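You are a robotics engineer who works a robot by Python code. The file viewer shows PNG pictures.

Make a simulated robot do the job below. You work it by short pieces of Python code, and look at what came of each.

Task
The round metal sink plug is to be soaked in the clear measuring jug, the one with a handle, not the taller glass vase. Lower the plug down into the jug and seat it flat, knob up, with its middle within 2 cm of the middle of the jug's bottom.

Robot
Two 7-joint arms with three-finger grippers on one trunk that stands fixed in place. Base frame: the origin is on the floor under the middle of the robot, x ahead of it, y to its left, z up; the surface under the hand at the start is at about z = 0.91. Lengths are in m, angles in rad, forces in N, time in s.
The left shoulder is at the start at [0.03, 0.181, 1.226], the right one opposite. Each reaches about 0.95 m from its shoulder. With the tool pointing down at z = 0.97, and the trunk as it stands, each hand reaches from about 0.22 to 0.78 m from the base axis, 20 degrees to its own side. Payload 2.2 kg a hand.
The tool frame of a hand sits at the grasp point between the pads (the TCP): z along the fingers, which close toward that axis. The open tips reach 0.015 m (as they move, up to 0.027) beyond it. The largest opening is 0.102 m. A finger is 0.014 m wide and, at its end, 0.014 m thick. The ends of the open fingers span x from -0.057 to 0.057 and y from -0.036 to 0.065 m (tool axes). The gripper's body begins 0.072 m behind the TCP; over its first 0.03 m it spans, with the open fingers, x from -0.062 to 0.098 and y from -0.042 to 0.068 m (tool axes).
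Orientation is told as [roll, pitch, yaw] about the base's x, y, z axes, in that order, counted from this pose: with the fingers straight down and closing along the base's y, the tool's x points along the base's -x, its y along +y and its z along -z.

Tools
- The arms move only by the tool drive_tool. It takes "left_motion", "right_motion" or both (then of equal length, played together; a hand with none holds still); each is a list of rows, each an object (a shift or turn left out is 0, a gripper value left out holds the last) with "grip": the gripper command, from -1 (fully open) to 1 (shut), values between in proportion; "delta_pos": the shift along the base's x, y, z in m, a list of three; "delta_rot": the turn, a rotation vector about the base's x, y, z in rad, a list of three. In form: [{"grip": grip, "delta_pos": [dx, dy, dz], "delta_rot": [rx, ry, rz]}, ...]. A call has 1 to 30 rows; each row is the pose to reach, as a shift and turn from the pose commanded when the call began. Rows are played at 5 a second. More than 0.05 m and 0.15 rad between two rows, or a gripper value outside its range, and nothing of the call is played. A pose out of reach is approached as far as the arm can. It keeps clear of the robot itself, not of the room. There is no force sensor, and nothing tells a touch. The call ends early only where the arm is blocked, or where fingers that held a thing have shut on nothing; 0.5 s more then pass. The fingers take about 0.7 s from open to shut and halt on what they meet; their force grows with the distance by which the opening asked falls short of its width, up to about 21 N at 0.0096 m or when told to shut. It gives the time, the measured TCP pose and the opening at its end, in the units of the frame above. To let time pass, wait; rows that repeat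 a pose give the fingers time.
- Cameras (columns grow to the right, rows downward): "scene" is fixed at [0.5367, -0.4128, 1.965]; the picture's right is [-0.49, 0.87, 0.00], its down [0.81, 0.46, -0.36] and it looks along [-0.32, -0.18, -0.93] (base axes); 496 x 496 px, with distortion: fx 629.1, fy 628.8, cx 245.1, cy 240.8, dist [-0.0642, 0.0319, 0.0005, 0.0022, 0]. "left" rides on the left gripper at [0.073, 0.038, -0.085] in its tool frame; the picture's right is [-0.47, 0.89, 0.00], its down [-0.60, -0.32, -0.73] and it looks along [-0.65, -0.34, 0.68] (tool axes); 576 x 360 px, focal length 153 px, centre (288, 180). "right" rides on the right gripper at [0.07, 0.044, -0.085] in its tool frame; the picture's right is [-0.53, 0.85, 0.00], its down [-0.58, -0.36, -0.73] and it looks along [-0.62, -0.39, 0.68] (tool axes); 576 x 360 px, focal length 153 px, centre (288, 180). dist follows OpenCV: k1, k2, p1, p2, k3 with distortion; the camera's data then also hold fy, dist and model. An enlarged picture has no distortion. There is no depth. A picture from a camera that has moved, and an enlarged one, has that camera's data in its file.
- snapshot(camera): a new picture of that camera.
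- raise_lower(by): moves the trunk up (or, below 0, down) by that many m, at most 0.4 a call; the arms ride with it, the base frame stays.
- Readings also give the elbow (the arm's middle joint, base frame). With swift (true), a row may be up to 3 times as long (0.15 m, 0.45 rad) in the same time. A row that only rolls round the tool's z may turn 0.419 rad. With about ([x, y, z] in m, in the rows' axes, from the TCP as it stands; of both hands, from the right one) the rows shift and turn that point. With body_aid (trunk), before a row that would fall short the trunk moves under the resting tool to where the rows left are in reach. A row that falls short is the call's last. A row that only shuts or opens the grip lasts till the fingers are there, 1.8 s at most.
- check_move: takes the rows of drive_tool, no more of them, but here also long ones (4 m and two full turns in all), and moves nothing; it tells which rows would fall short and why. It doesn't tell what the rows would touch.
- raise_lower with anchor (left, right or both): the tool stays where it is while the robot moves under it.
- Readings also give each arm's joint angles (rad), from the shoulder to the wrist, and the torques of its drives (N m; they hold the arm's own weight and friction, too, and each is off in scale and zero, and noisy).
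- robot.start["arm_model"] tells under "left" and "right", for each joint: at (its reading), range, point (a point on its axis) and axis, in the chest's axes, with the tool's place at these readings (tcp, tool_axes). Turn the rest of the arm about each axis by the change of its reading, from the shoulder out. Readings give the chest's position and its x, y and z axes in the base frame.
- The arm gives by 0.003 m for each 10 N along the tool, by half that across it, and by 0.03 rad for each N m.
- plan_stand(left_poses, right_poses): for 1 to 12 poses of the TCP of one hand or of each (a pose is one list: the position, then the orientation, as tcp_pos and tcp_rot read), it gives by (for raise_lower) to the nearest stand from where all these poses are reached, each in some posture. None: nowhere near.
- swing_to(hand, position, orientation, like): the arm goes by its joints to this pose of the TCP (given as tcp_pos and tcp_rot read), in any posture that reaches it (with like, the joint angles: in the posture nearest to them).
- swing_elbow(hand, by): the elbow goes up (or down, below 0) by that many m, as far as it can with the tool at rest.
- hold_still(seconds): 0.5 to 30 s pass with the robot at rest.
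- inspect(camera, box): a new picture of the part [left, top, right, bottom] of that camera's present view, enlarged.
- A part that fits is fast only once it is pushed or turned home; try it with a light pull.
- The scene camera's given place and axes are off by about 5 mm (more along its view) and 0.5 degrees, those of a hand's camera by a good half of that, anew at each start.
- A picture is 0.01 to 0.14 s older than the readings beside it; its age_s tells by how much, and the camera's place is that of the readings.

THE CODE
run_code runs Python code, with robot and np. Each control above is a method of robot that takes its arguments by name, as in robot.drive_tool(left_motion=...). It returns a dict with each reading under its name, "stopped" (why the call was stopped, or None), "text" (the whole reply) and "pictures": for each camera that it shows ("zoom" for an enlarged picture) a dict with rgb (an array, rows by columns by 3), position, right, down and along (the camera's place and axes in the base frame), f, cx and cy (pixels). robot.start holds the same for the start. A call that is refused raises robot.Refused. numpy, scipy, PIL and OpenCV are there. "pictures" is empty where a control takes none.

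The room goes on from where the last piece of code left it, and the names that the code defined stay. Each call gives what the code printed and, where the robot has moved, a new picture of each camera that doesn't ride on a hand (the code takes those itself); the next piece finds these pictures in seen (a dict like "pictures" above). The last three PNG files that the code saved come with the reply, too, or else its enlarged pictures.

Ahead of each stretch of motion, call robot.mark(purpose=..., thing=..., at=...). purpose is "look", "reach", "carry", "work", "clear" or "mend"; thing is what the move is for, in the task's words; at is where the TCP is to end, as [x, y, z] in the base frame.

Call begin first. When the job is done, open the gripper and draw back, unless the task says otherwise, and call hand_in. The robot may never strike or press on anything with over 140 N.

Request:
begin()

```text
The code runs in /workdir/runs/start0.
time_s: 0.0
left_tcp_pos: [0.5982, -0.0349, 1.2009]
left_tcp_rot: [0.001, -0.001, 0.002]
left_opening: 0.1002
left_joint angles: [-0.45, 0.822, -0.023, 1.204, -0.326, 1.307, 0.562]
left_joint torques: [-8.64, -21.72, -18.86, -2.05, -0.51, 0.19, 0.51]
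left_elbow: [0.2986, 0.1369, 1.491]
right_tcp_pos: [0.3107, -0.4569, 1.1108]
right_tcp_rot: [0.001, 0.001, 0.0]
right_opening: 0.0995
right_joint angles: [0.663, -0.098, 0.236, 2.03, -0.389, 0.791, -0.414]
right_joint torques: [-2.26, -9.08, -7.53, -7.62, -0.04, 0.05, -0.06]
right_elbow: [0.0667, -0.3344, 1.5581]
trunk travel left (down, up): [-0.31, 0.23]
chest position: [0.0034, -0.0015, 1.2249]
chest axes: [[1.0, -0.0002, -0.0027], [0.0002, 1.0, 0.0015], [0.0027, -0.0015, 1.0]]
at 0 s; pictures: scene
```

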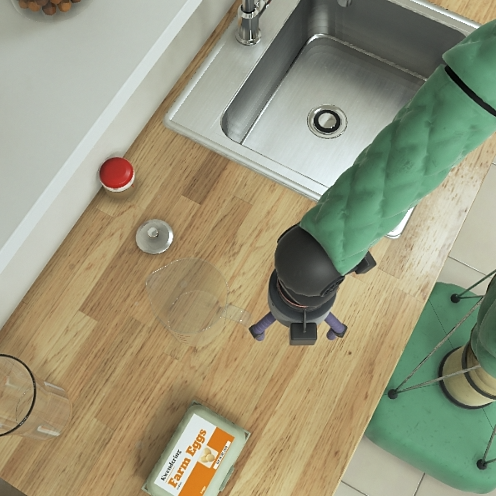

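```python
from PIL import Image
print(robot.start.keys())
print(robot.start['text'])
print(robot.start['arm_model'])
p=robot.start['pictures']['scene']
print({k:v for k,v in p.items() if k!='rgb'})
def save(p,name,s=1):
    im=Image.fromarray(np.asarray(p['rgb']).astype('uint8'))
    if s!=1: im=im.resize((int(im.width*s),int(im.height*s)),Image.LANCZOS)
    im.save(name)
z1=robot.inspect(camera='scene',box=[120,200,280,360])
print(z1['text'])
z1=z1['pictures']['zoom']
print({k:v for k,v in z1.items() if k!='rgb'}, z1['rgb'].shape)
save(z1,'z1.png')
L0=robot.snapshot(camera='left')['pictures']['left']
R0=robot.snapshot(camera='right')['pictures']['right']
print({k:v for k,v in L0.items() if k!='rgb'})
save(L0,'L0.png',2);save(R0,'R0.png',2)
```

```text
dict_keys(['stopped', 'text', 'time_s', 'left_tcp_pos', 'left_tcp_rot', 'left_opening', 'left_joint angles', 'left_joint torques', 'left_elbow', 'right_tcp_pos', 'right_tcp_rot', 'right_opening', 'right_joint angles', 'right_joint torques', 'right_elbow', 'trunk travel left (down, up)', 'chest position', 'chest axes', 'pictures', 'arm_model'])
time_s: 0.0
left_tcp_pos: [0.5982, -0.0349, 1.2009]
left_tcp_rot: [0.001, -0.001, 0.002]
left_opening: 0.1002
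left_joint angles: [-0.45, 0.822, -0.023, 1.204, -0.326, 1.307, 0.562]
left_joint torques: [-8.64, -21.72, -18.86, -2.05, -0.51, 0.19, 0.51]
left_elbow: [0.2986, 0.1369, 1.491]
right_tcp_pos: [0.3107, -0.4569, 1.1108]
right_tcp_rot: [0.001, 0.001, 0.0]
right_opening: 0.0995
right_joint angles: [0.663, -0.098, 0.236, 2.03, -0.389, 0.791, -0.414]
right_joint torques: [-2.26, -9.08, -7.53, -7.62, -0.04, 0.05, -0.06]
right_elbow: [0.0667, -0.3344, 1.5581]
trunk travel left (down, up): [-0.31, 0.23]
chest position: [0.0034, -0.0015, 1.2249]
chest axes: [[1.0, -0.0002, -0.0027], [0.0002, 1.0, 0.0015], [0.0027, -0.0015, 1.0]]
{'left': {'at': [-0.4496, 0.82118, -0.02286, 1.20358, -0.32638, 1.3069, 0.5613], 'range': [[-2.25147, 2.25147], [-1.46608, 2.05949], [-0.45379, 1.65806], [0.03491, 2.56563], [-2.86234, 2.86234], [-2.00713, 2.00713], [-3.00197, 3.00197]], 'point': [[0.0271, 0.1255, -0.1561], [0.0267, 0.1831, 0.0011], [0.1497, 0.1712, 0.1417], [0.294, 0.1412, 0.2632], [0.3988, 0.0897, 0.27], [0.5913, -0.0312, 0.2102], [0.5917, -0.0314, 0.1402]], 'axis': [[-0.0025, 0.3444, 0.9389], [0.4354, 0.8456, -0.309], [0.4354, 0.8456, -0.309], [0.4354, 0.8456, -0.309], [-0.8189, 0.5146, 0.2542], [0.5323, 0.8465, 0.0013], [-0.0064, 0.0026, 1.0]], 'slides': [False, False, False, False, False, False, False], 'tcp': [0.5927, -0.0318, -0.0183], 'tool_axes': [[-1.0, 0.0001, -0.0064], [0.0001, 1.0, -0.0026], [0.0064, -0.0026, -1.0]]}, 'right': {'at': [0.66288, -0.09739, 0.23562, 2.02895, -0.38868, 0.79063, -0.41312], 'range': [[-2.25147, 2.25147], [-1.46608, 2.05949], [-0.45379, 1.65806], [0.03491, 2.56563], [-2.86234, 2.86234], [-2.00713, 2.00713], [-3.00197, 3.00197]], 'point': [[0.0271, -0.1222, -0.1557], [0.0267, -0.1794, 0.0017], [0.0118, -0.2324, 0.1806], [0.0614, -0.3307, 0.3368], [0.1505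, -0.3855, 0.2845], [0.3042, -0.4528, 0.12], [0.3046, -0.453, 0.05]], 'axis': [[0.0026, 0.3415, -0.9399], [0.6146, 0.7409, 0.2708], [0.6146, 0.7409, 0.2708], [0.6146, 0.7409, 0.2708], [0.6541, -0.2867, -0.7], [0.4017, 0.9158, 0.0002], [0.0045, -0.0017, -1.0]], 'slides': [False, False, False, False, False, False, False], 'tcp': [0.3053, -0.4532, -0.1085], 'tool_axes': [[-1.0, 0.0002, -0.0045], [0.0002, 1.0, -0.0017], [0.0045, -0.0017, -1.0]]}}
{'position': array([ 0.5367, -0.4128,  1.965 ]), 'right': array([-0.4914,  0.871 ,  0.    ]), 'down': array([ 0.8113,  0.4577, -0.3638]), 'along': array([-0.3169, -0.1788, -0.9315]), 'f': 629.1, 'cx': 245.1, 'cy': 240.8, 'fy': 628.8, 'dist': array([-0.0642,  0.0319,  0.0005,  0.0022,  0.    ]), 'model': 'radial', 'age_s': 0.042}
3.08 times; it has an f, cx and cy of its own
{'position': array([ 0.5367, -0.4128,  1.965 ]), 'right': array([-0.4914,  0.871 ,  0.    ]), 'down': array([ 0.8113,  0.4577, -0.3638]), 'along': array([-0.3169, -0.1788, -0.9315]), 'f': 1939.5, 'cx': 388.2, 'cy': 126.3, 'age_s': 0.042} (496, 496, 3)
{'position': array([0.5273, 0.003 , 1.2865]), 'right': array([ 4.644e-01,  8.856e-01, -2.000e-04]), 'down': array([ 0.6042, -0.3167,  0.7312]), 'along': array([ 0.6475, -0.3397, -0.6821]), 'f': 152.6, 'cx': 288.0, 'cy': 180.0, 'age_s': 0.021}
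at 0 s; pictures: z1.png, L0.png, R0.png
```

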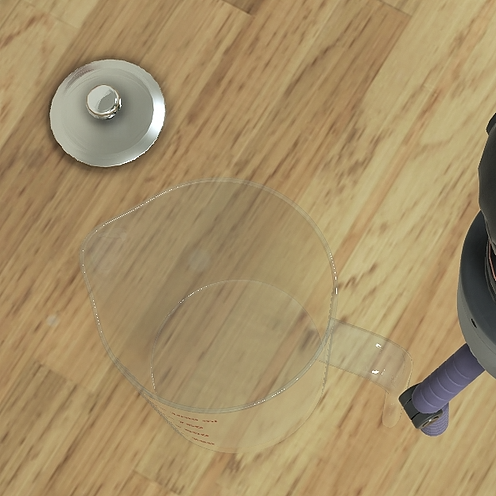

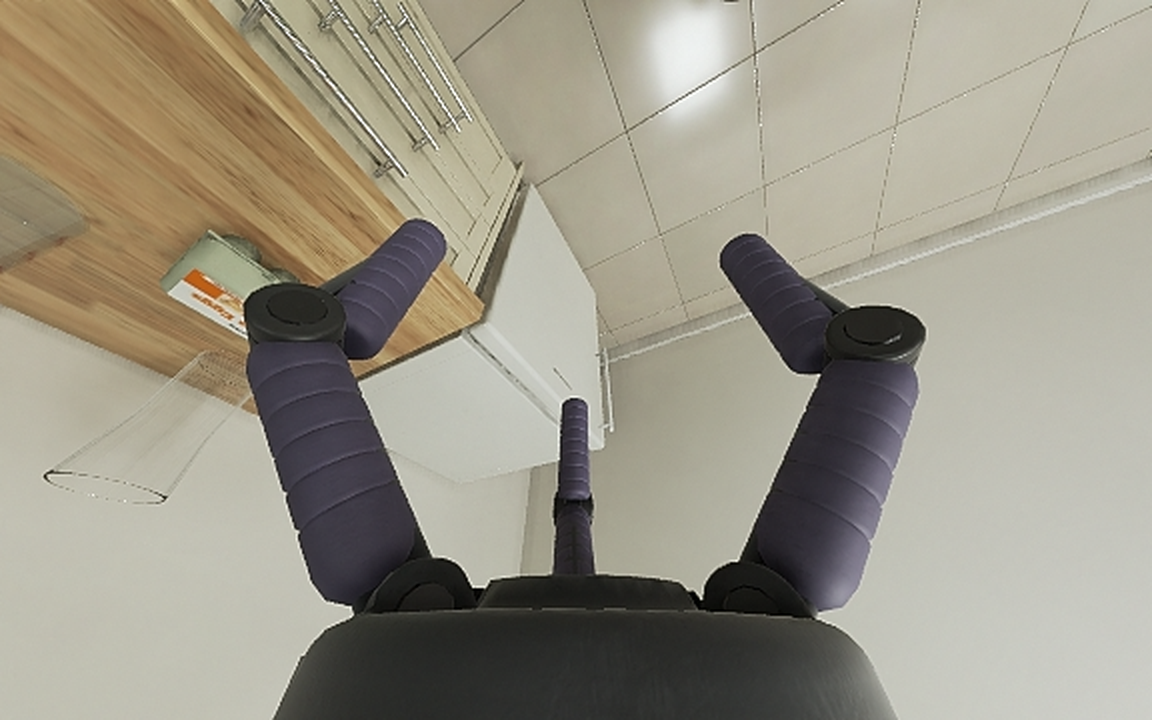

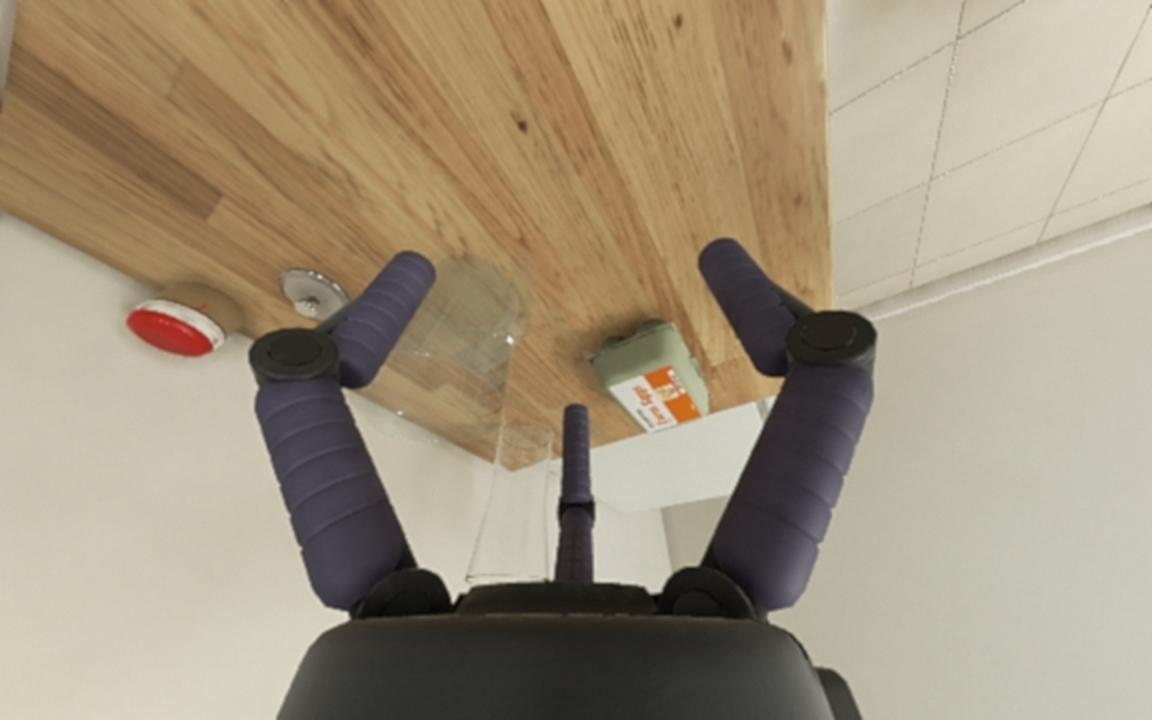

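```python
import cv2
def ray(p,u,v):
    f=p['f']; fy=p.get('fy',f)
    x=(u-p['cx'])/f; y=(v-p['cy'])/fy
    if 'dist' in p and p['dist'] is not None:
        K=np.array([[f,0,p['cx']],[0,fy,p['cy']],[0,0,1]])
        x,y=cv2.undistortPoints(np.array([[[u,v]]],float),K,np.array(p['dist'],float))[0,0]
    d=np.array(p['along'])+x*np.array(p['right'])+y*np.array(p['down'])
    return np.array(p['position']),d/np.linalg.norm(d)
def onz(p,u,v,z):
    o,d=ray(p,u,v); return o+d*(z-o[2])/d[2]
def proj(p,P):
    P=np.atleast_2d(P)-np.array(p['position'])
    x=P@np.array(p['right']);y=P@np.array(p['down']);w=P@np.array(p['along'])
    x=x/w;y=y/w
    if 'dist' in p and p['dist'] is not None:
        k1,k2,p1,p2,k3=p['dist'];r2=x*x+y*y;s=1+k1*r2+k2*r2**2+k3*r2**3
        x,y=x*s+2*p1*x*y+p2*(r2+2*x*x),y*s+p1*(r2+2*y*y)+2*p2*x*y
    return np.c_[p['cx']+p['f']*x,p['cy']+p.get('fy',p['f'])*y]
def tri(*obs):
    A=np.zeros((3,3));b=np.zeros(3);rs=[]
    for p,u,v in obs:
        o,d=ray(p,u,v);M=np.eye(3)-np.outer(d,d);A+=M;b+=M@o;rs.append((o,M))
    X=np.linalg.solve(A,b)
    return X,[np.linalg.norm(M@(X-o)) for o,M in rs]
print(onz(z1,107.5,113,0.915),onz(z1,103,99,0.94),onz(z1,50,113,0.915),onz(z1,165,113,0.915))
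zp=robot.inspect(camera='scene',box=[124,206,184,266])['pictures']['zoom']
zj=robot.inspect(camera='scene',box=[140,245,260,365])['pictures']['zoom']
zr=robot.inspect(camera='right',box=[120,100,300,240])['pictures']['zoom']
print(zr['rgb'].shape,{k:v for k,v in zr.items() if k!='rgb'})
save(zp,'zp.png',2);save(zj,'zj.png',2);save(zr,'zr.png',2)
```

```text
[ 0.25262056 -0.76091062  0.915     ] [ 0.25338006 -0.75947716  0.94      ] [ 0.26908642 -0.79009613  0.915     ] [ 0.23615471 -0.7317251   0.915     ]
(360, 576, 3) {'position': array([ 0.2408, -0.413 ,  1.1949]), 'right': array([ 0.5345,  0.8451, -0.    ]), 'down': array([ 0.5781, -0.3657,  0.7294]), 'along': array([ 0.6165, -0.3899, -0.6841]), 'f': 392.4, 'cx': 488.6, 'cy': 205.7, 'age_s': 0.051}
at 0 s; pictures: zp.png, zj.png, zr.png
```

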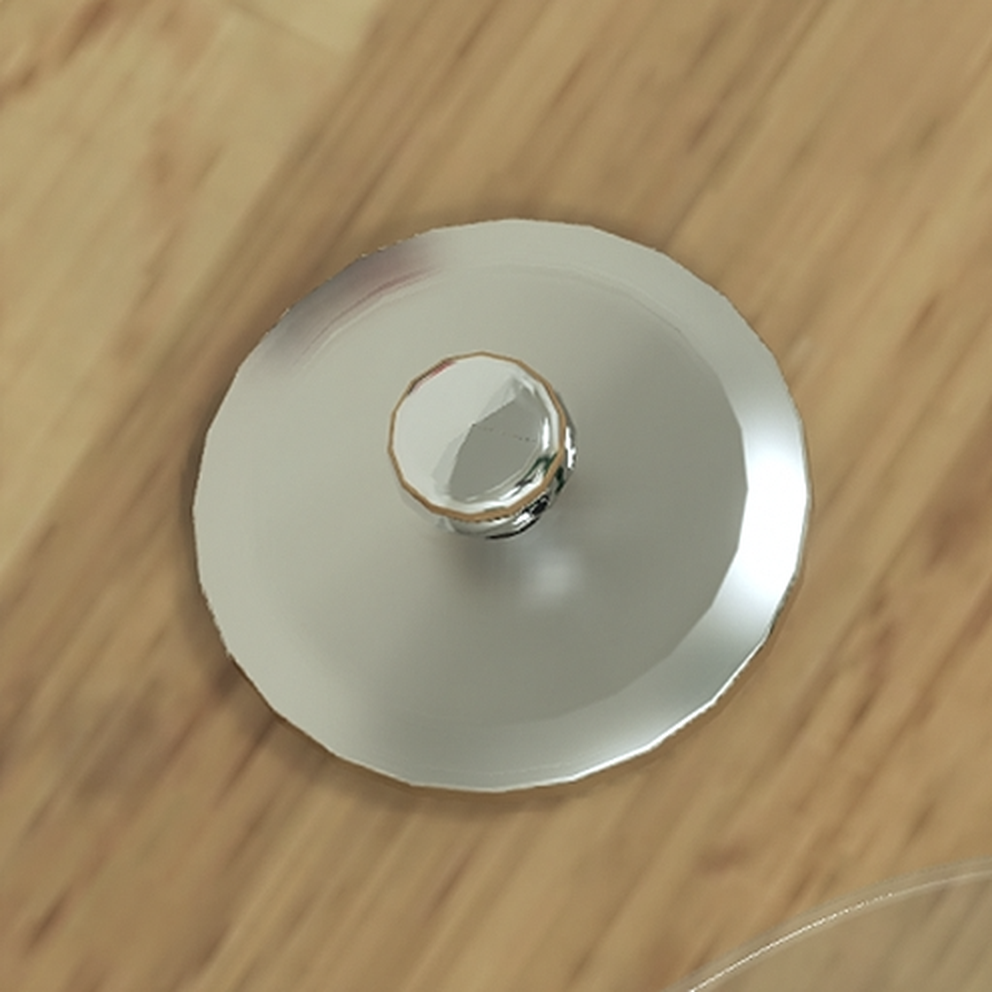

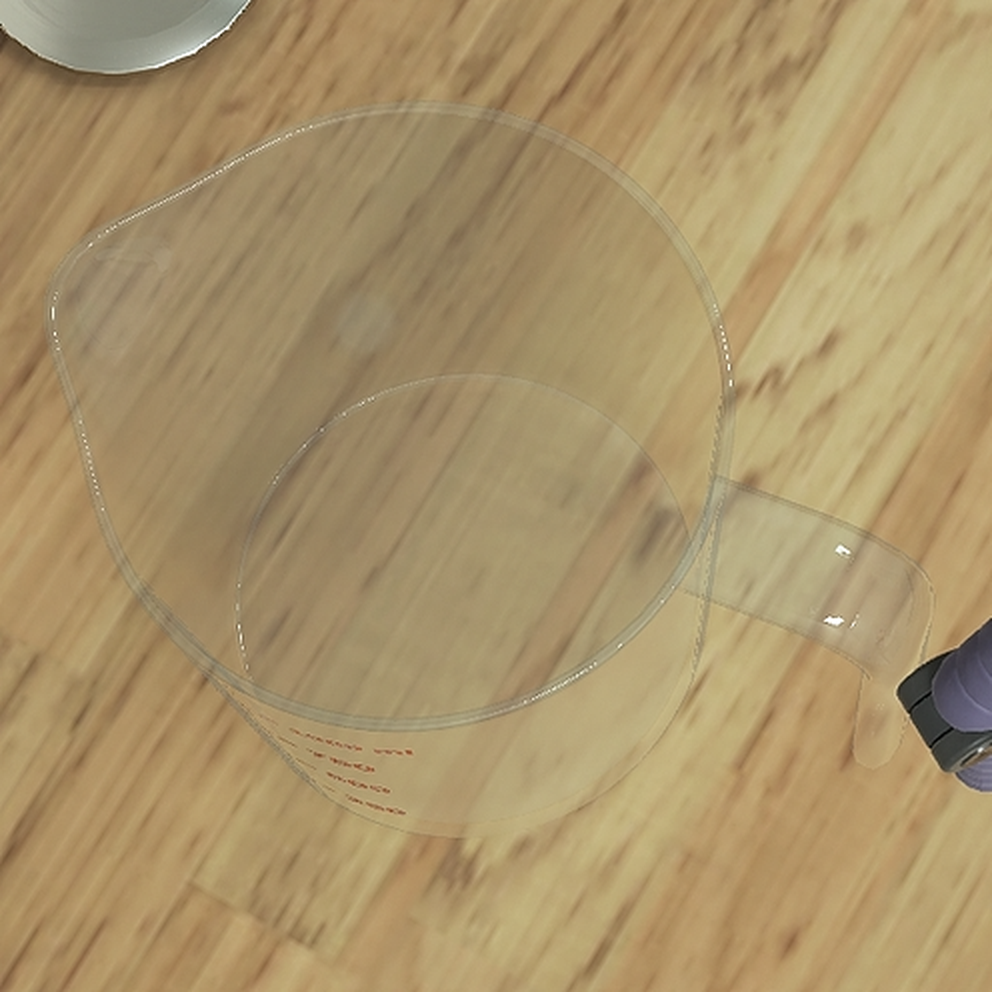

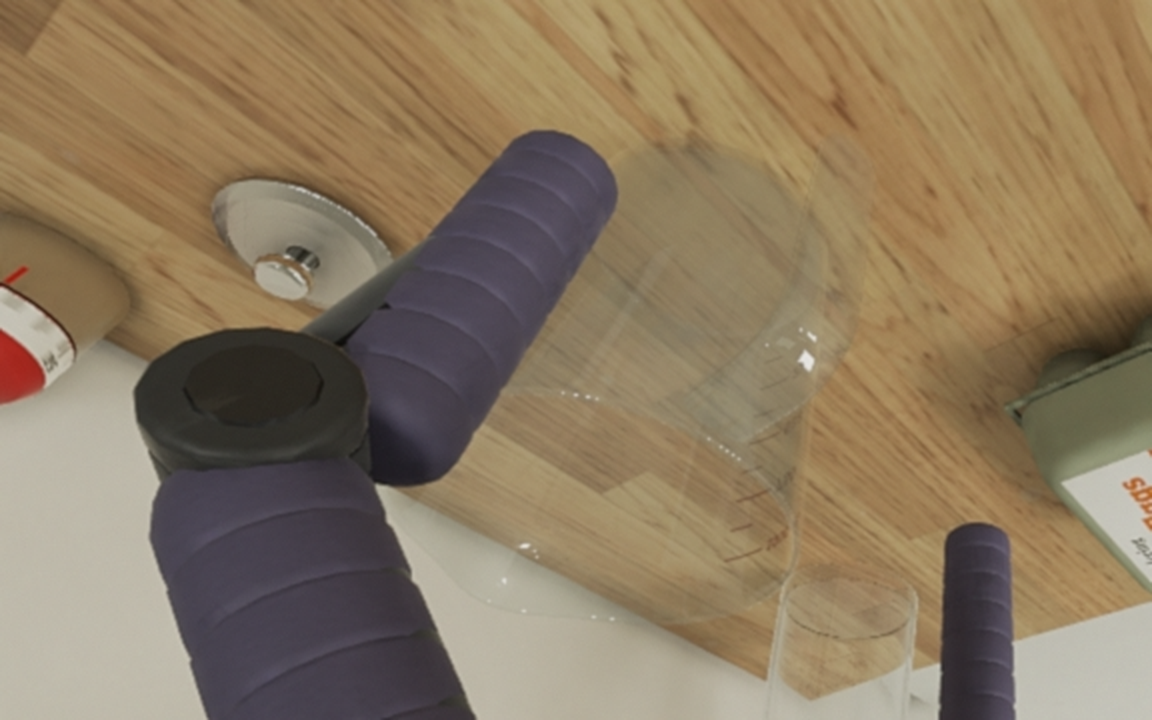

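```python
from scipy.optimize import least_squares
def h(pts,s=2): return (np.array(pts,float)+0.5)/s-0.5
print('knob',tri((zp,*h([476,430])),(zr,*h([281,280]))))
def circ_res(params,obs):
    cx,cy,z,r=params;out=[]
    for p,pts in obs:
        t=np.linspace(0,2*np.pi,1440)
        uv=proj(p,np.c_[cx+r*np.cos(t),cy+r*np.sin(t),np.full_like(t,z)])
        dist=np.linalg.norm(np.array([cx,cy,z])-p['position'])
        for q in pts:
            X=onz(p,*q,z);s=np.sign(np.hypot(X[0]-cx,X[1]-cy)-r)
            out.append(np.hypot(X[0]-cx,X[1]-cy)-r)
    return np.array(out)
def fitc(obs,x0):
    r=least_squares(circ_res,x0,args=(obs,));return r.x.round(4),np.abs(r.fun).max().round(4),r.fun.std().round(4)
rimS=h([(420,102),(520,120),(600,158),(680,235),(720,320),(733,400),(722,500),(680,585),(600,665),(520,707),(400,727),(300,712),(220,675),(150,610)])
rimR=h([(530,392),(580,396),(650,412),(720,445),(770,490),(795,545),(760,600)])
print('rim',fitc([(zj,rimS),(zr,rimR)],[0.35,-0.65,1.03,0.06]))
botS=h([(480,374),(380,395),(320,432),(270,495),(240,580),(245,670),(600,410),(660,475),(690,540)])
botS2=h([(330,805),(440,837),(560,815),(650,750),(695,680)])
botR=h([(690,140),(625,158),(770,172),(818,240)])
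print('bot',fitc([(zj,np.r_[botS,botS2]),(zr,botR)],[0.35,-0.65,.91,0.05]))
for z in (0.91,0.915,0.92):
  for nm,pts in(('in',botS),('out',botS2)):
    r=least_squares(lambda x:circ_res([x[0],x[1],z,x[2]],[(zj,pts)]),[.35,-.65,.05]);print(z,nm,r.x.round(4),r.fun.std())
plS=h([(510,219),(620,233),(720,292),(780,370),(808,490),(790,600),(720,703),(580,780),(480,792),(340,760),(230,655),(194,515),(225,385),(300,300),(400,243)])
plR=h([(213,210),(230,185),(270,180),(320,195),(360,222),(388,252),(225,243),(320,308)])
print('plug',fitc([(zp,plS),(zr,plR)],[0.25,-0.76,.915,0.033]))
knS=h([(478,352),(530,372),(560,410),(565,460),(535,505),(480,521),(425,505),(392,460),(395,410),(430,368)])
knR=h([(254,270),(270,255),(295,260),(311,285),(295,299),(270,292)])
print('knob',fitc([(zp,knS),(zr,knR)],[0.25,-0.76,.94,0.01]))
```

```text
knob (array([ 0.25383904, -0.76035477,  0.9360093 ]), [np.float64(0.0015521295160185352), np.float64(0.0015521295160186134)])
rim (array([ 0.345 , -0.6167,  1.0577,  0.0592]), np.float64(0.0015), np.float64(0.0007))
bot (array([ 0.3446, -0.6167,  0.9148,  0.049 ]), np.float64(0.0024), np.float64(0.001))
0.91 in [ 0.3422 -0.619   0.048 ] 0.0003358568651168692
0.91 out [ 0.3409 -0.6212  0.053 ] 1.2215496300991373e-05
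0.915 in [ 0.3431 -0.618   0.0478] 0.00033426512641935343
0.915 out [ 0.3419 -0.6202  0.0528] 1.2157602865116226e-05
0.92 in [ 0.344  -0.617   0.0476] 0.000332673387721974
0.92 out [ 0.3428 -0.6192  0.0525] 1.2099709518162516e-05
plug (array([ 0.2533, -0.7607,  0.9152,  0.0337]), np.float64(0.002), np.float64(0.0009))
knob (array([ 0.2534, -0.7607,  0.9336,  0.0104]), np.float64(0.0034), np.float64(0.0015))
at 0 s; pictures: none, as the robot has not moved
```

```python
zg=robot.inspect(camera='scene',box=[240,225,380,365])['pictures']['zoom']
zg2=robot.inspect(camera='scene',box=[262,275,342,355])['pictures']['zoom']
save(zg,'zg.png',2);save(zg2,'zg2.png',2)
print(proj(zg,[0.2408,-0.413,1.1949])*2,proj(zg,[[0.3107,-0.4569,1.1108+d] for d in (0,0.072,0.1,0.13,0.16,0.23)])*2)
```

```text
[[831.34820161 330.38640582]] [[404.94223197 655.34361382]
 [435.5283761  556.57362872]
 [448.83977016 513.58794909]
 [464.12378898 464.23219165]
 [480.58417869 411.07765086]
 [524.40469533 269.57070718]]
at 0 s; pictures: zg.png, zg2.png
```

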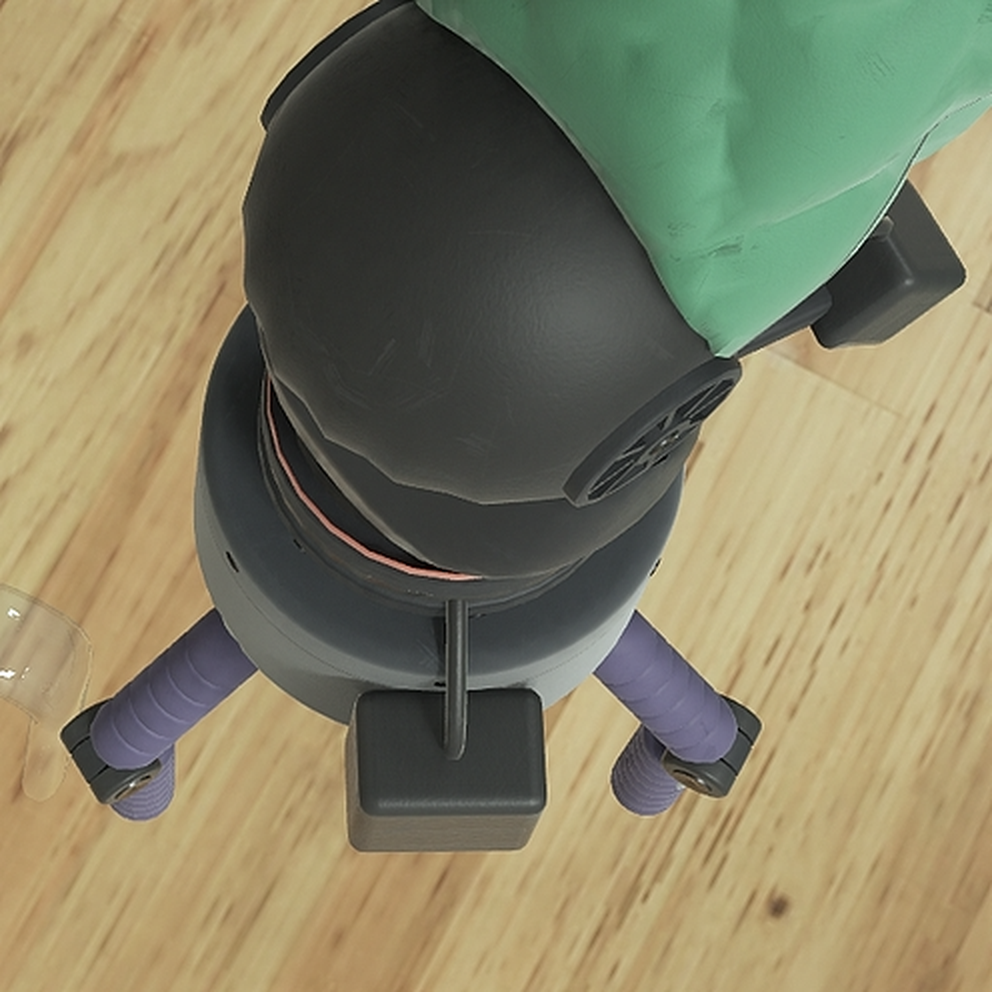

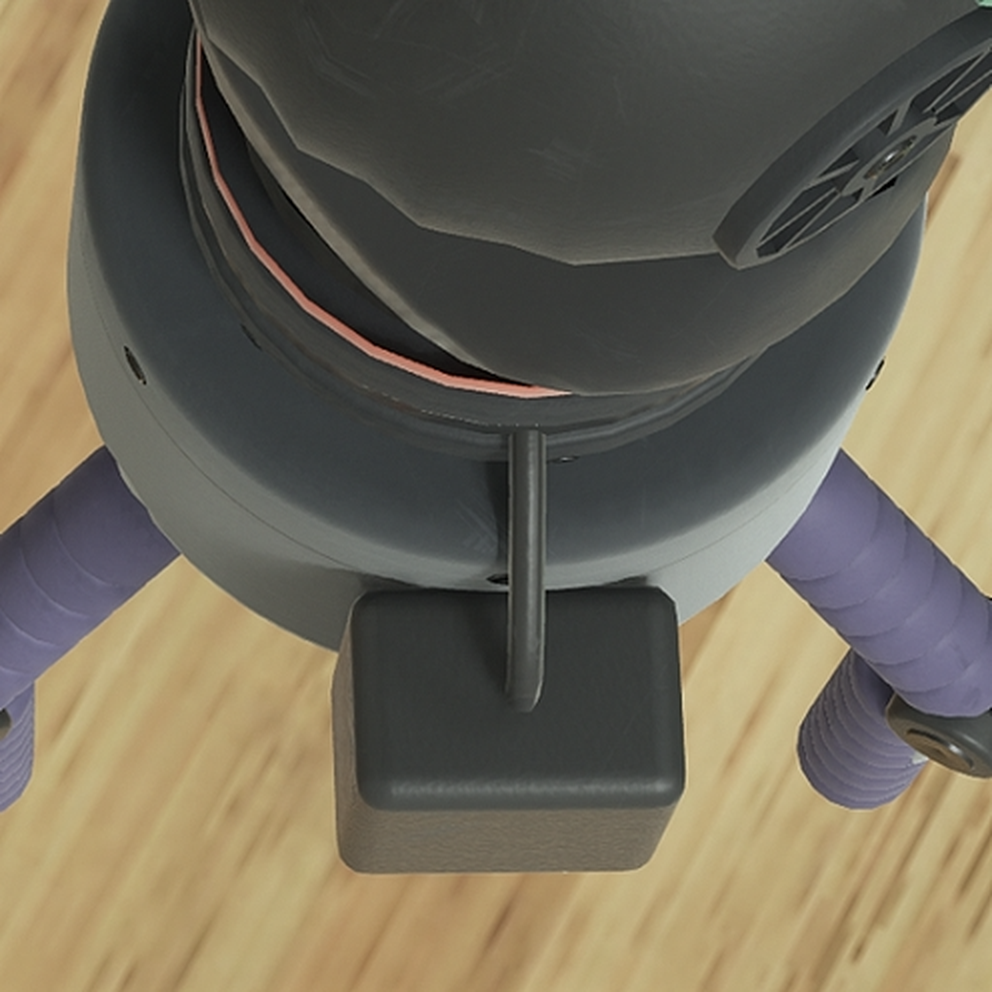

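```python
zl=robot.inspect(camera='left',box=[0,65,120,140])['pictures']['zoom']
save(zl,'zl.png',2)
zr2=robot.inspect(camera='right',box=[110,115,206,175])['pictures']['zoom']
save(zr2,'zr2.png',2)
zg3=robot.inspect(camera='scene',box=[320,230,390,300])['pictures']['zoom']
a=(np.clip((zg3['rgb']/255.)**0.55,0,1)*255).astype('uint8')
Image.fromarray(a).resize((992,992),Image.LANCZOS).save('zg3.png')
T0=np.array(robot.start['right_tcp_pos'])
for hh in (0.08,0.09,0.10,0.11,0.12,0.13):
    s=''
    for q in [(357,690),(543,690),(545,810),(360,812),(350,850),(540,850)]:
        X=onz(zg,*h(q),T0[2]+hh)-T0
        a=np.radians(30)
        s+=' (%.4f %.4f)'%(X[0]*np.cos(a)+X[1]*np.sin(a),-X[0]*np.sin(a)+X[1]*np.cos(a))
    print(hh,s)
print(proj(L0,[[0.344,-0.617,0.915],[0.344,-0.617,1.058],[0.253,-0.761,0.93]]))
```

```text
0.08  (0.0265 -0.0159) (0.0268 0.0172) (0.0484 0.0165) (0.0485 -0.0162) (0.0552 -0.0182) (0.0555 0.0152)
0.09  (0.0290 -0.0167) (0.0293 0.0161) (0.0506 0.0153) (0.0507 -0.0169) (0.0573 -0.0189) (0.0576 0.0141)
0.1  (0.0314 -0.0174) (0.0318 0.0149) (0.0528 0.0141) (0.0528 -0.0177) (0.0594 -0.0196) (0.0597 0.0129)
0.11  (0.0339 -0.0182) (0.0342 0.0137) (0.0550 0.0129) (0.0550 -0.0184) (0.0615 -0.0204) (0.0618 0.0117)
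0.12  (0.0364 -0.0189) (0.0367 0.0125) (0.0572 0.0118) (0.0572 -0.0192) (0.0636 -0.0211) (0.0639 0.0106)
0.13  (0.0388 -0.0197) (0.0392 0.0113) (0.0594 0.0106) (0.0594 -0.0199) (0.0657 -0.0218) (0.0660 0.0094)
[[   7.78171795   97.79049587]
 [-102.54258729  129.8234809 ]
 [ -89.36288037   93.41951017]]
at 0 s; pictures: zl.png, zr2.png, zg3.png
```

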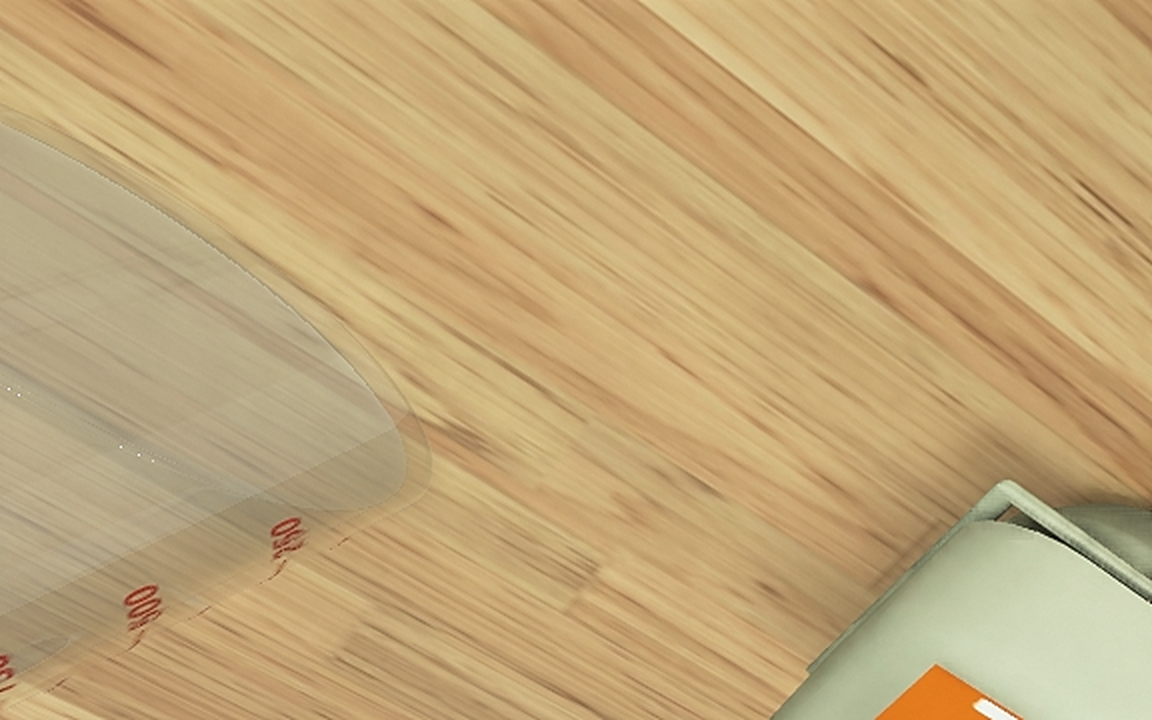

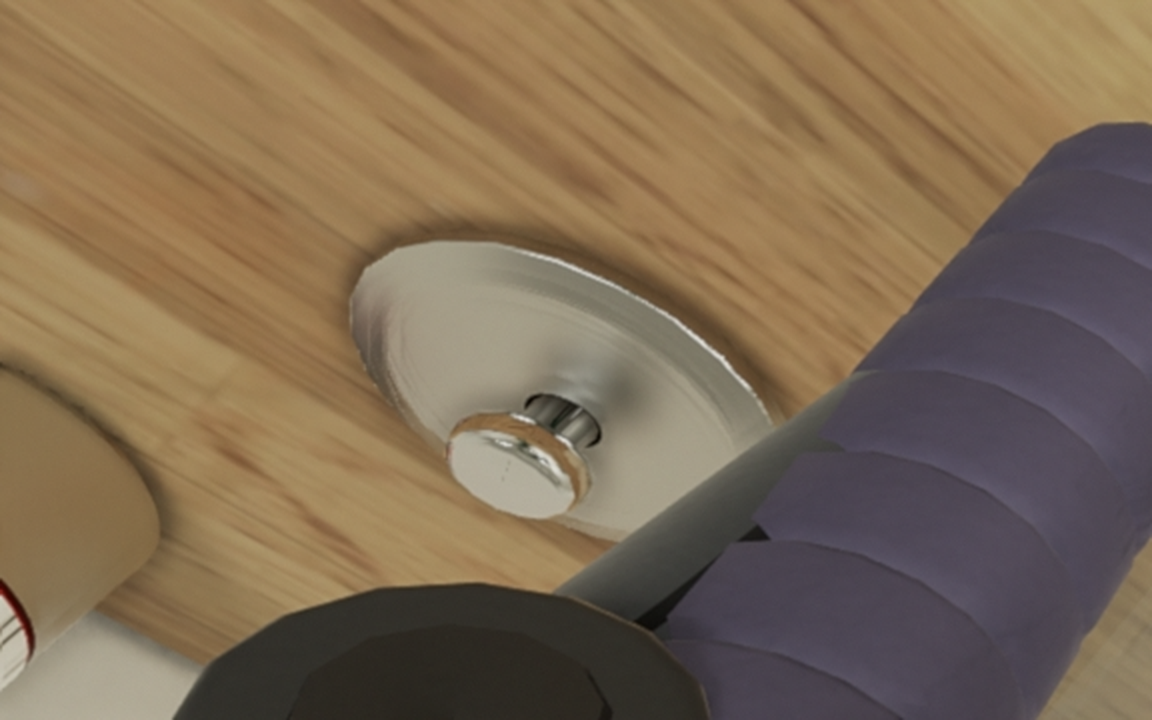

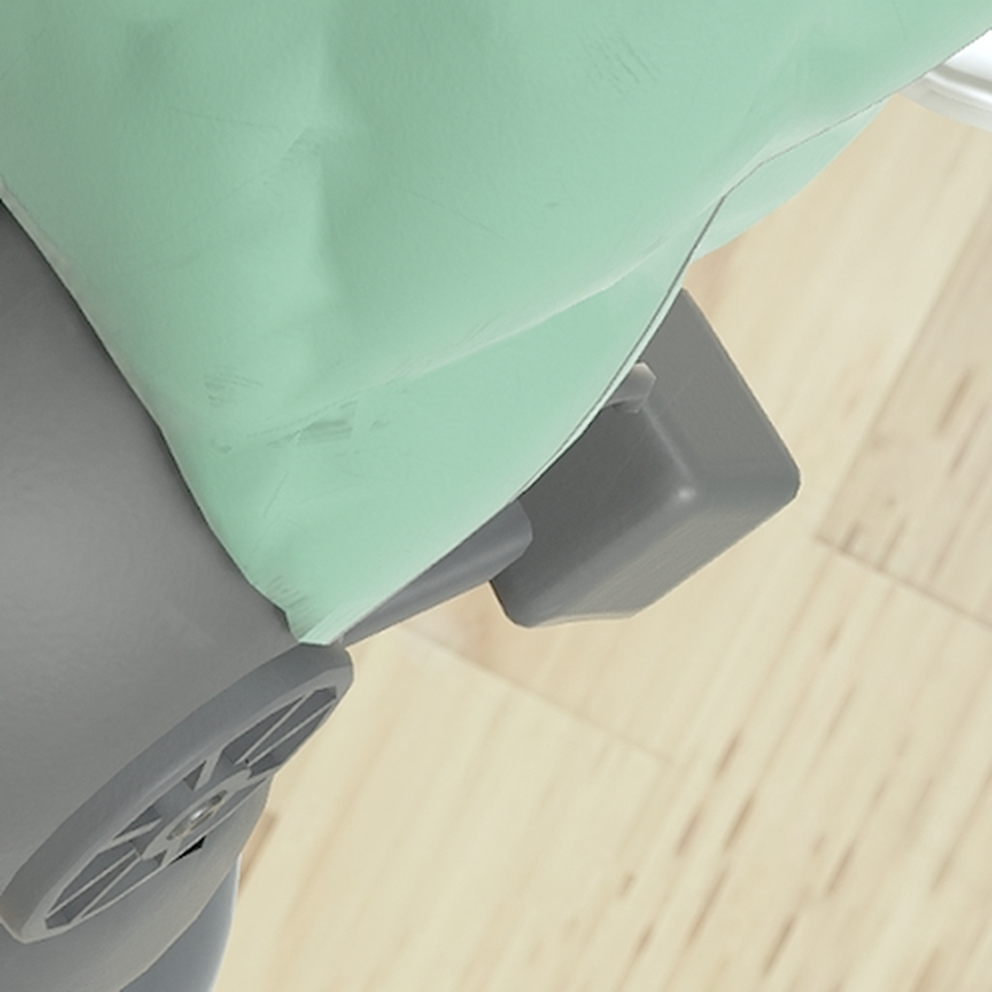

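```python
from scipy.spatial.transform import Rotation as Rot
R_0=np.diag([-1.,1,-1])
def toolR(rpy): return Rot.from_euler('xyz',rpy).as_matrix()@R_0
def mount(p,pos,rpy):
    R=toolR(rpy);return dict(position=R.T@(p['position']-np.array(pos)),right=R.T@p['right'],down=R.T@p['down'],along=R.T@p['along'])
mL=mount(L0,robot.start['left_tcp_pos'],robot.start['left_tcp_rot']);mR=mount(R0,robot.start['right_tcp_pos'],robot.start['right_tcp_rot'])
print(mL,mR)
def camat(m,pos,R):
    return dict(position=np.array(pos)+R@m['position'],right=R@m['right'],down=R@m['down'],along=R@m['along'],f=152.6,cx=288.,cy=180.)
S0=robot.start['pictures']['scene']
print('edge',onz(S0,496,165,.91),onz(S0,338,496,.91),'egg',onz(S0,200,450,.98),'wall',onz(S0,160,108,.91),onz(S0,0,330,.91),'red',onz(S0,116,172,.98))
pts=[[0.3107,-0.4569,1.11],[0.3107,-0.4569,1.26],[0.22,-0.40,1.22],[0.37,-0.48,1.25],[0.344,-0.617,0.915],[0.29,-0.60,1.058],[0.40,-0.64,1.058],[0.344,-0.617,1.12],[0.253,-0.761,0.93],[0.253,-0.761,1.05]]
for pos,yaw in (([0.598,-0.035,1.2],-30),([0.598,-0.035,1.2],-40),([0.58,-0.2,1.17],-45),([0.58,-0.2,1.17],-50)):
    c=camat(mL,pos,toolR([0,0,np.radians(yaw)]))
    print(pos,yaw,c['position'].round(3),proj(c,pts).round().astype(int).tolist())
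```

```text
{'position': array([ 0.07073842,  0.03812738, -0.0856327 ]), 'right': array([-0.46616984,  0.88466832,  0.00155084]), 'down': array([-0.60429629, -0.31717701, -0.73091361]), 'along': array([-0.64613688, -0.3416769 ,  0.68240514])} {'position': array([ 0.06998407,  0.04398401, -0.08398612]), 'right': array([-5.34499733e-01,  8.45100112e-01,  3.10600215e-04]), 'down': array([-0.57737031, -0.36496984, -0.73034307]), 'along': array([-0.61718379, -0.39058329,  0.68309292])}
edge [-0.19237637 -0.27536562  0.91      ] [ 0.48058362 -0.27773786  0.91      ] egg [ 0.52781964 -0.49562905  0.98      ] wall [ 0.01526956 -0.89992508  0.91      ] [ 0.52968636 -0.90283019  0.91      ] red [ 0.20000714 -0.86442211  0.98      ]
[0.598, -0.035, 1.2] -30 [0.556 0.033 1.286] [[70, 210], [-29, 298], [-143, 247], [44, 294], [148, 187], [95, 215], [142, 229], [103, 242], [120, 202], [94, 230]]
[0.598, -0.035, 1.2] -40 [0.568 0.04  1.286] [[119, 227], [58, 303], [-14, 266], [108, 299], [179, 201], [139, 229], [177, 239], [148, 252], [158, 216], [141, 242]]
[0.58, -0.2, 1.17] -45 [ 0.557 -0.123  1.256] [[106, 213], [0, 327], [-136, 270], [84, 317], [188, 189], [141, 222], [188, 233], [152, 250], [167, 209], [148, 240]]
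[0.58, -0.2, 1.17] -50 [ 0.564 -0.121  1.256] [[126, 221], [43, 327], [-65, 278], [112, 317], [200, 194], [159, 227], [202, 236], [170, 254], [182, 215], [166, 244]]
at 0 s; pictures: none, as the robot has not moved
```

```python
mask=np.zeros((360,576),np.uint8)
for poly in ([(243,290),(320,280),(405,218),(448,235),(355,365),(420,560),(470,580),(320,610),(247,380)],[(720,255),(755,232),(850,305),(925,320),(918,400),(850,610),(705,590),(785,375)],[(560,395),(590,395),(596,580),(552,580)],[(270,720),(330,620),(490,575),(680,575),(850,625),(900,720)]):
    cv2.fillPoly(mask,[(np.array(poly)/2).astype(np.int32)],1)
free=np.pad(1-mask,1)
dt=cv2.distanceTransform(free,cv2.DIST_L2,5)[1:-1,1:-1]
pts=np.array([[0.3107,-0.4569,1.09],[0.3107,-0.4569,1.27],[0.21,-0.39,1.23],[0.21,-0.39,1.17],[0.38,-0.48,1.25],[0.29,-0.60,0.91],[0.40,-0.64,0.91],[0.24,-0.57,1.058],[0.44,-0.66,1.058],[0.24,-0.57,1.12],[0.44,-0.66,1.12],[0.253,-0.761,0.91],[0.253,-0.761,1.08]])
rng=np.random.default_rng(0)
for pos in ([0.58,-0.2,1.1],[0.55,-0.18,1.08]):
    best=[]
    for rv in rng.uniform(-1.2,1.2,(30000,3)):
        if np.linalg.norm(rv)>1.25: continue
        c=camat(mL,pos,Rot.from_rotvec(rv).as_matrix()@R_0)
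        if (((pts-c['position'])@c['along'])<0.05).any(): continue
        uv=proj(c,pts).round().astype(int)
        if (uv<0).any() or (uv[:,0]>575).any() or (uv[:,1]>359).any(): continue
        if dt[uv[:,1],uv[:,0]].min()<7: continue
        m=np.zeros_like(mask);cv2.fillConvexPoly(m,cv2.convexHull(uv.astype(np.int32)),1)
        if (m&mask).any(): continue
        best.append((np.linalg.norm(rv),rv,c['position'],uv))
    best.sort(key=lambda t:t[0])
    for b in best[:3]: print(pos,round(b[0],2),b[1].round(2),b[2].round(3),b[3].tolist())
```

```text
at 0 s; pictures: none, as the robot has not moved
```

```python
pts=np.array([[0.3107,-0.4569,1.10],[0.3107,-0.4569,1.25],[0.22,-0.40,1.23],[0.22,-0.40,1.18],[0.37,-0.48,1.25],[0.295,-0.60,0.91],[0.395,-0.64,0.91],[0.27,-0.58,1.058],[0.42,-0.65,1.058],[0.27,-0.58,1.1],[0.42,-0.65,1.1],[0.253,-0.761,0.91],[0.253,-0.761,1.0]])
for pos in ([0.58,-0.15,1.1],[0.598,-0.035,1.2],[0.58,-0.08,1.1]):
    best=[]
    for rv in rng.uniform(-1.6,1.6,(50000,3)):
        if np.linalg.norm(rv)>1.7: continue
        c=camat(mL,pos,Rot.from_rotvec(rv).as_matrix()@R_0)
        if (((pts-c['position'])@c['along'])<0.05).any(): continue
        uv=proj(c,pts).round().astype(int)
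        if (uv<0).any() or (uv[:,0]>575).any() or (uv[:,1]>359).any(): continue
        if dt[uv[:,1],uv[:,0]].min()<4: continue
        m=np.zeros_like(mask)
        cv2.fillConvexPoly(m,cv2.convexHull(uv[:5].astype(np.int32)),1);cv2.fillConvexPoly(m,cv2.convexHull(uv[5:].astype(np.int32)),1)
        if (m&mask).any(): continue
        best.append((np.linalg.norm(rv),rv,c['position'],uv))
    best.sort(key=lambda t:t[0])
    for b in best[:3]: print(pos,round(b[0],2),b[1].round(2),b[2].round(3),b[3].tolist())
```

```text
[0.58, -0.15, 1.1] 1.1 [-1.    0.22 -0.4 ] [ 0.555 -0.036  1.112] [[182, 65], [127, 107], [60, 42], [85, 24], [156, 131], [245, 50], [265, 84], [201, 67], [239, 116], [189, 76], [230, 123], [240, 66], [223, 79]]
[0.58, -0.15, 1.1] 1.11 [-1.    0.3  -0.39] [ 0.56  -0.035  1.116] [[192, 68], [135, 105], [78, 39], [104, 25], [161, 130], [255, 58], [271, 91], [210, 72], [243, 120], [199, 79], [234, 127], [248, 73], [231, 85]]
[0.58, -0.15, 1.1] 1.14 [-0.92  0.63 -0.25] [ 0.574 -0.038  1.136] [[214, 72], [143, 82], [116, 10], [148, 9], [160, 113], [272, 86], [278, 117], [229, 82], [244, 133], [215, 84], [233, 136], [261, 97], [243, 100]]
[0.598, -0.035, 1.2] 0.86 [-0.81 -0.04 -0.29] [0.547 0.068 1.222] [[144, 46], [98, 93], [15, 27], [39, 7], [134, 115], [194, 27], [220, 61], [153, 47], [202, 95], [143, 57], [195, 104], [186, 44], [172, 59]]
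[0.598, -0.035, 1.2] 0.9 [-0.83 -0.1  -0.34] [0.548 0.07  1.216] [[145, 48], [106, 99], [24, 41], [43, 18], [140, 118], [191, 24], [220, 57], [154, 49], [204, 94], [145, 60], [198, 103], [186, 42], [173, 60]]
[0.598, -0.035, 1.2] 0.9 [-0.78 -0.23 -0.4 ] [0.546 0.07  1.211] [[127, 63], [99, 121], [9, 75], [22, 49], [136, 135], [169, 30], [203, 60], [136, 62], [194, 100], [130, 75], [189, 110], [167, 50], [157, 70]]
[0.58, -0.08, 1.1] 1.05 [-1.   -0.04 -0.32] [0.533 0.027 1.102] [[147, 55], [105, 108], [18, 50], [36, 26], [141, 127], [205, 20], [234, 57], [162, 48], [214, 96], [153, 60], [207, 105], [202, 35], [187, 54]]
[0.58, -0.08, 1.1] 1.06 [-1.01 -0.07 -0.31] [0.53  0.026 1.1  ] [[142, 50], [102, 105], [9, 47], [26, 21], [138, 125], [201, 12], [231, 50], [157, 42], [212, 92], [148, 55], [205, 101], [197, 28], [183, 48]]
[0.58, -0.08, 1.1] 1.07 [-1.01  0.24 -0.25] [0.543 0.03  1.117] [[181, 53], [124, 86], [64, 17], [91, 4], [151, 112], [242, 43], [258, 77], [197, 53], [230, 105], [185, 60], [221, 111], [234, 54], [216, 65]]
at 0 s; pictures: none, as the robot has not moved
```

```python
cmd={'left':[np.array(robot.start['left_tcp_pos']),toolR(robot.start['left_tcp_rot'])],'right':[np.array(robot.start['right_tcp_pos']),toolR(robot.start['right_tcp_rot'])]}
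def ease(n):
    t=np.arange(1,n+1)/n; return 0.5-0.5*np.cos(np.pi*t)
def rows_from(hand,poses,grips=None):
    p0,R0_=cmd[hand];rows=[]
    for i,(p,R) in enumerate(poses):
        r=dict(delta_pos=[float(x) for x in np.array(p)-p0],delta_rot=[float(x) for x in Rot.from_matrix(R@R0_.T).as_rotvec()])
        if grips is not None and grips[i] is not None: r['grip']=float(grips[i])
        rows.append(r)
    return rows
def line(hand,p,R,n):
    p0,Ra=cmd[hand];rv=Rot.from_matrix(R@Ra.T).as_rotvec()
    return [(p0+(np.array(p)-p0)*s,Rot.from_rotvec(rv*s).as_matrix()@Ra) for s in ease(n)]
def go(hand,poses,grips=None,**kw):
    global last
    last=robot.drive_tool(**{hand+'_motion':rows_from(hand,poses,grips)},**kw)
    cmd[hand]=[np.array(poses[-1][0]),poses[-1][1]]
    print(last['stopped'],last['text']);return last
RL=Rot.from_rotvec([-1.02,0.15,-0.38]).as_matrix()@R_0;PL=[0.58,-0.12,1.1]
c=camat(mL,PL,RL);uv=proj(c,pts).round().astype(int);print(c['position'],uv.tolist(),dt[uv[:,1],uv[:,0]])
poses=line('left',PL,RL,12)
print(robot.check_move(left_motion=rows_from('left',poses))['text'])
```

```text
[ 0.54910706 -0.00700255  1.108233  ] [[179, 64], [129, 108], [63, 48], [85, 30], [159, 130], [239, 43], [260, 77], [196, 63], [235, 111], [185, 73], [227, 118], [234, 58], [218, 73]] [49.73179  35.787598 49.       31.        8.4      44.       53.587605
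 47.181396 12.384499 39.34729   3.1969   58.11939  38.95349 ]
every row is in reach
at 0 s; pictures: scene
```

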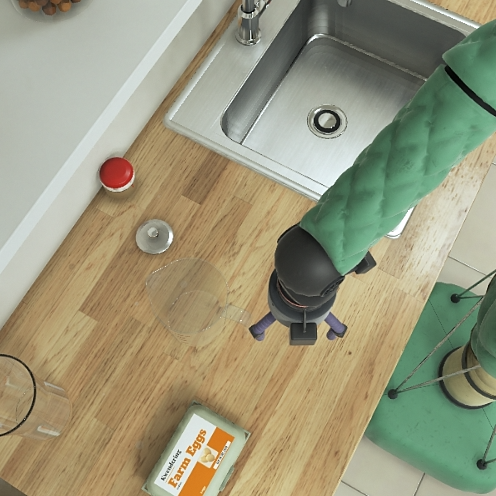

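```python
RL=Rot.from_rotvec([-1.05,0.15,-0.36]).as_matrix()@R_0
poses=line('left',PL,RL,12)
robot.mark(purpose='look',thing='measuring jug',at=PL)
go('left',poses)
L1=robot.snapshot(camera='left')['pictures']['left'];save(L1,'L1.png',2)
def zoom_at(cam,p,P,half,aspect=None):
    u,v=proj(p,P)[0];H,W=p['rgb'].shape[:2]
    hw=half*W/H
    u=np.clip(u,hw,W-hw);v=np.clip(v,half,H-half)
    return robot.inspect(camera=cam,box=[int(round(u-hw)),int(round(v-half)),int(round(u-hw))+int(round(2*hw)),int(round(v-half))+int(2*half)])['pictures']['zoom']
def rect(p,P,width,N=1000,up=(0,0,1)):
    "virtual upright camera looking at P; width = metres across"
    a=np.array(P)-p['position'];D=np.linalg.norm(a);a/=D
    r=np.cross(a,up);r/=np.linalg.norm(r);d=np.cross(a,r)
    q=dict(position=p['position'],right=r,down=d,along=a,f=N*D/width,cx=N/2,cy=N/2)
    K=np.array([[p['f'],0,p['cx']],[0,p['f'],p['cy']],[0,0,1]]);Kq=np.array([[q['f'],0,N/2],[0,q['f'],N/2],[0,0,1]])
    Hm=K@np.array([p['right'],p['down'],p['along']])@np.array([r,d,a]).T@np.linalg.inv(Kq)
    q['rgb']=cv2.warpPerspective(np.asarray(p['rgb']).astype('uint8'),Hm,(N,N),flags=cv2.INTER_CUBIC|cv2.WARP_INVERSE_MAP)
    return q
Pc=T0+[-0.02,0,0.08]
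zh=zoom_at('left',L1,Pc,55);qh=rect(zh,Pc,0.26);save(qh,'qh.png')
Pj=[0.344,-0.617,0.99]
zjl=zoom_at('left',L1,Pj,45);qj=rect(zjl,Pj,0.22);save(qj,'qj.png')
```

```text
None time_s: 3.8
left_tcp_pos: [0.5796, -0.1181, 1.1046]
left_tcp_rot: [-1.058, -0.05, -0.365]
left_opening: 0.1002
left_joint angles: [-0.164, 0.972, 0.119, 1.213, 0.761, 1.204, -0.59]
left_joint torques: [-9.37, -23.53, -18.21, -0.81, 0.43, 0.69, 0.52]
left_elbow: [0.3627, 0.1846, 1.3952]
right_tcp_pos: [0.3106, -0.457, 1.1111]
right_tcp_rot: [0.001, 0.001, 0.0]
right_opening: 0.0995
right_joint angles: [0.665, -0.098, 0.236, 2.028, -0.387, 0.792, -0.415]
right_joint torques: [-2.47, -9.13, -7.37, -7.69, -0.08, -0.02, -0.06]
right_elbow: [0.0667, -0.3344, 1.5581]
left joints allow a turn about the tool's z of: [2.443, -3.491]
trunk travel left (down, up): [-0.31, 0.23]
chest position: [0.0036, -0.0012, 1.2249]
chest axes: [[1.0, 0.0, -0.0029], [0.0, 1.0, 0.0013], [0.0029, -0.0013, 1.0]]
at 4 s; pictures: scene, L1.png, qh.png, qj.png
```

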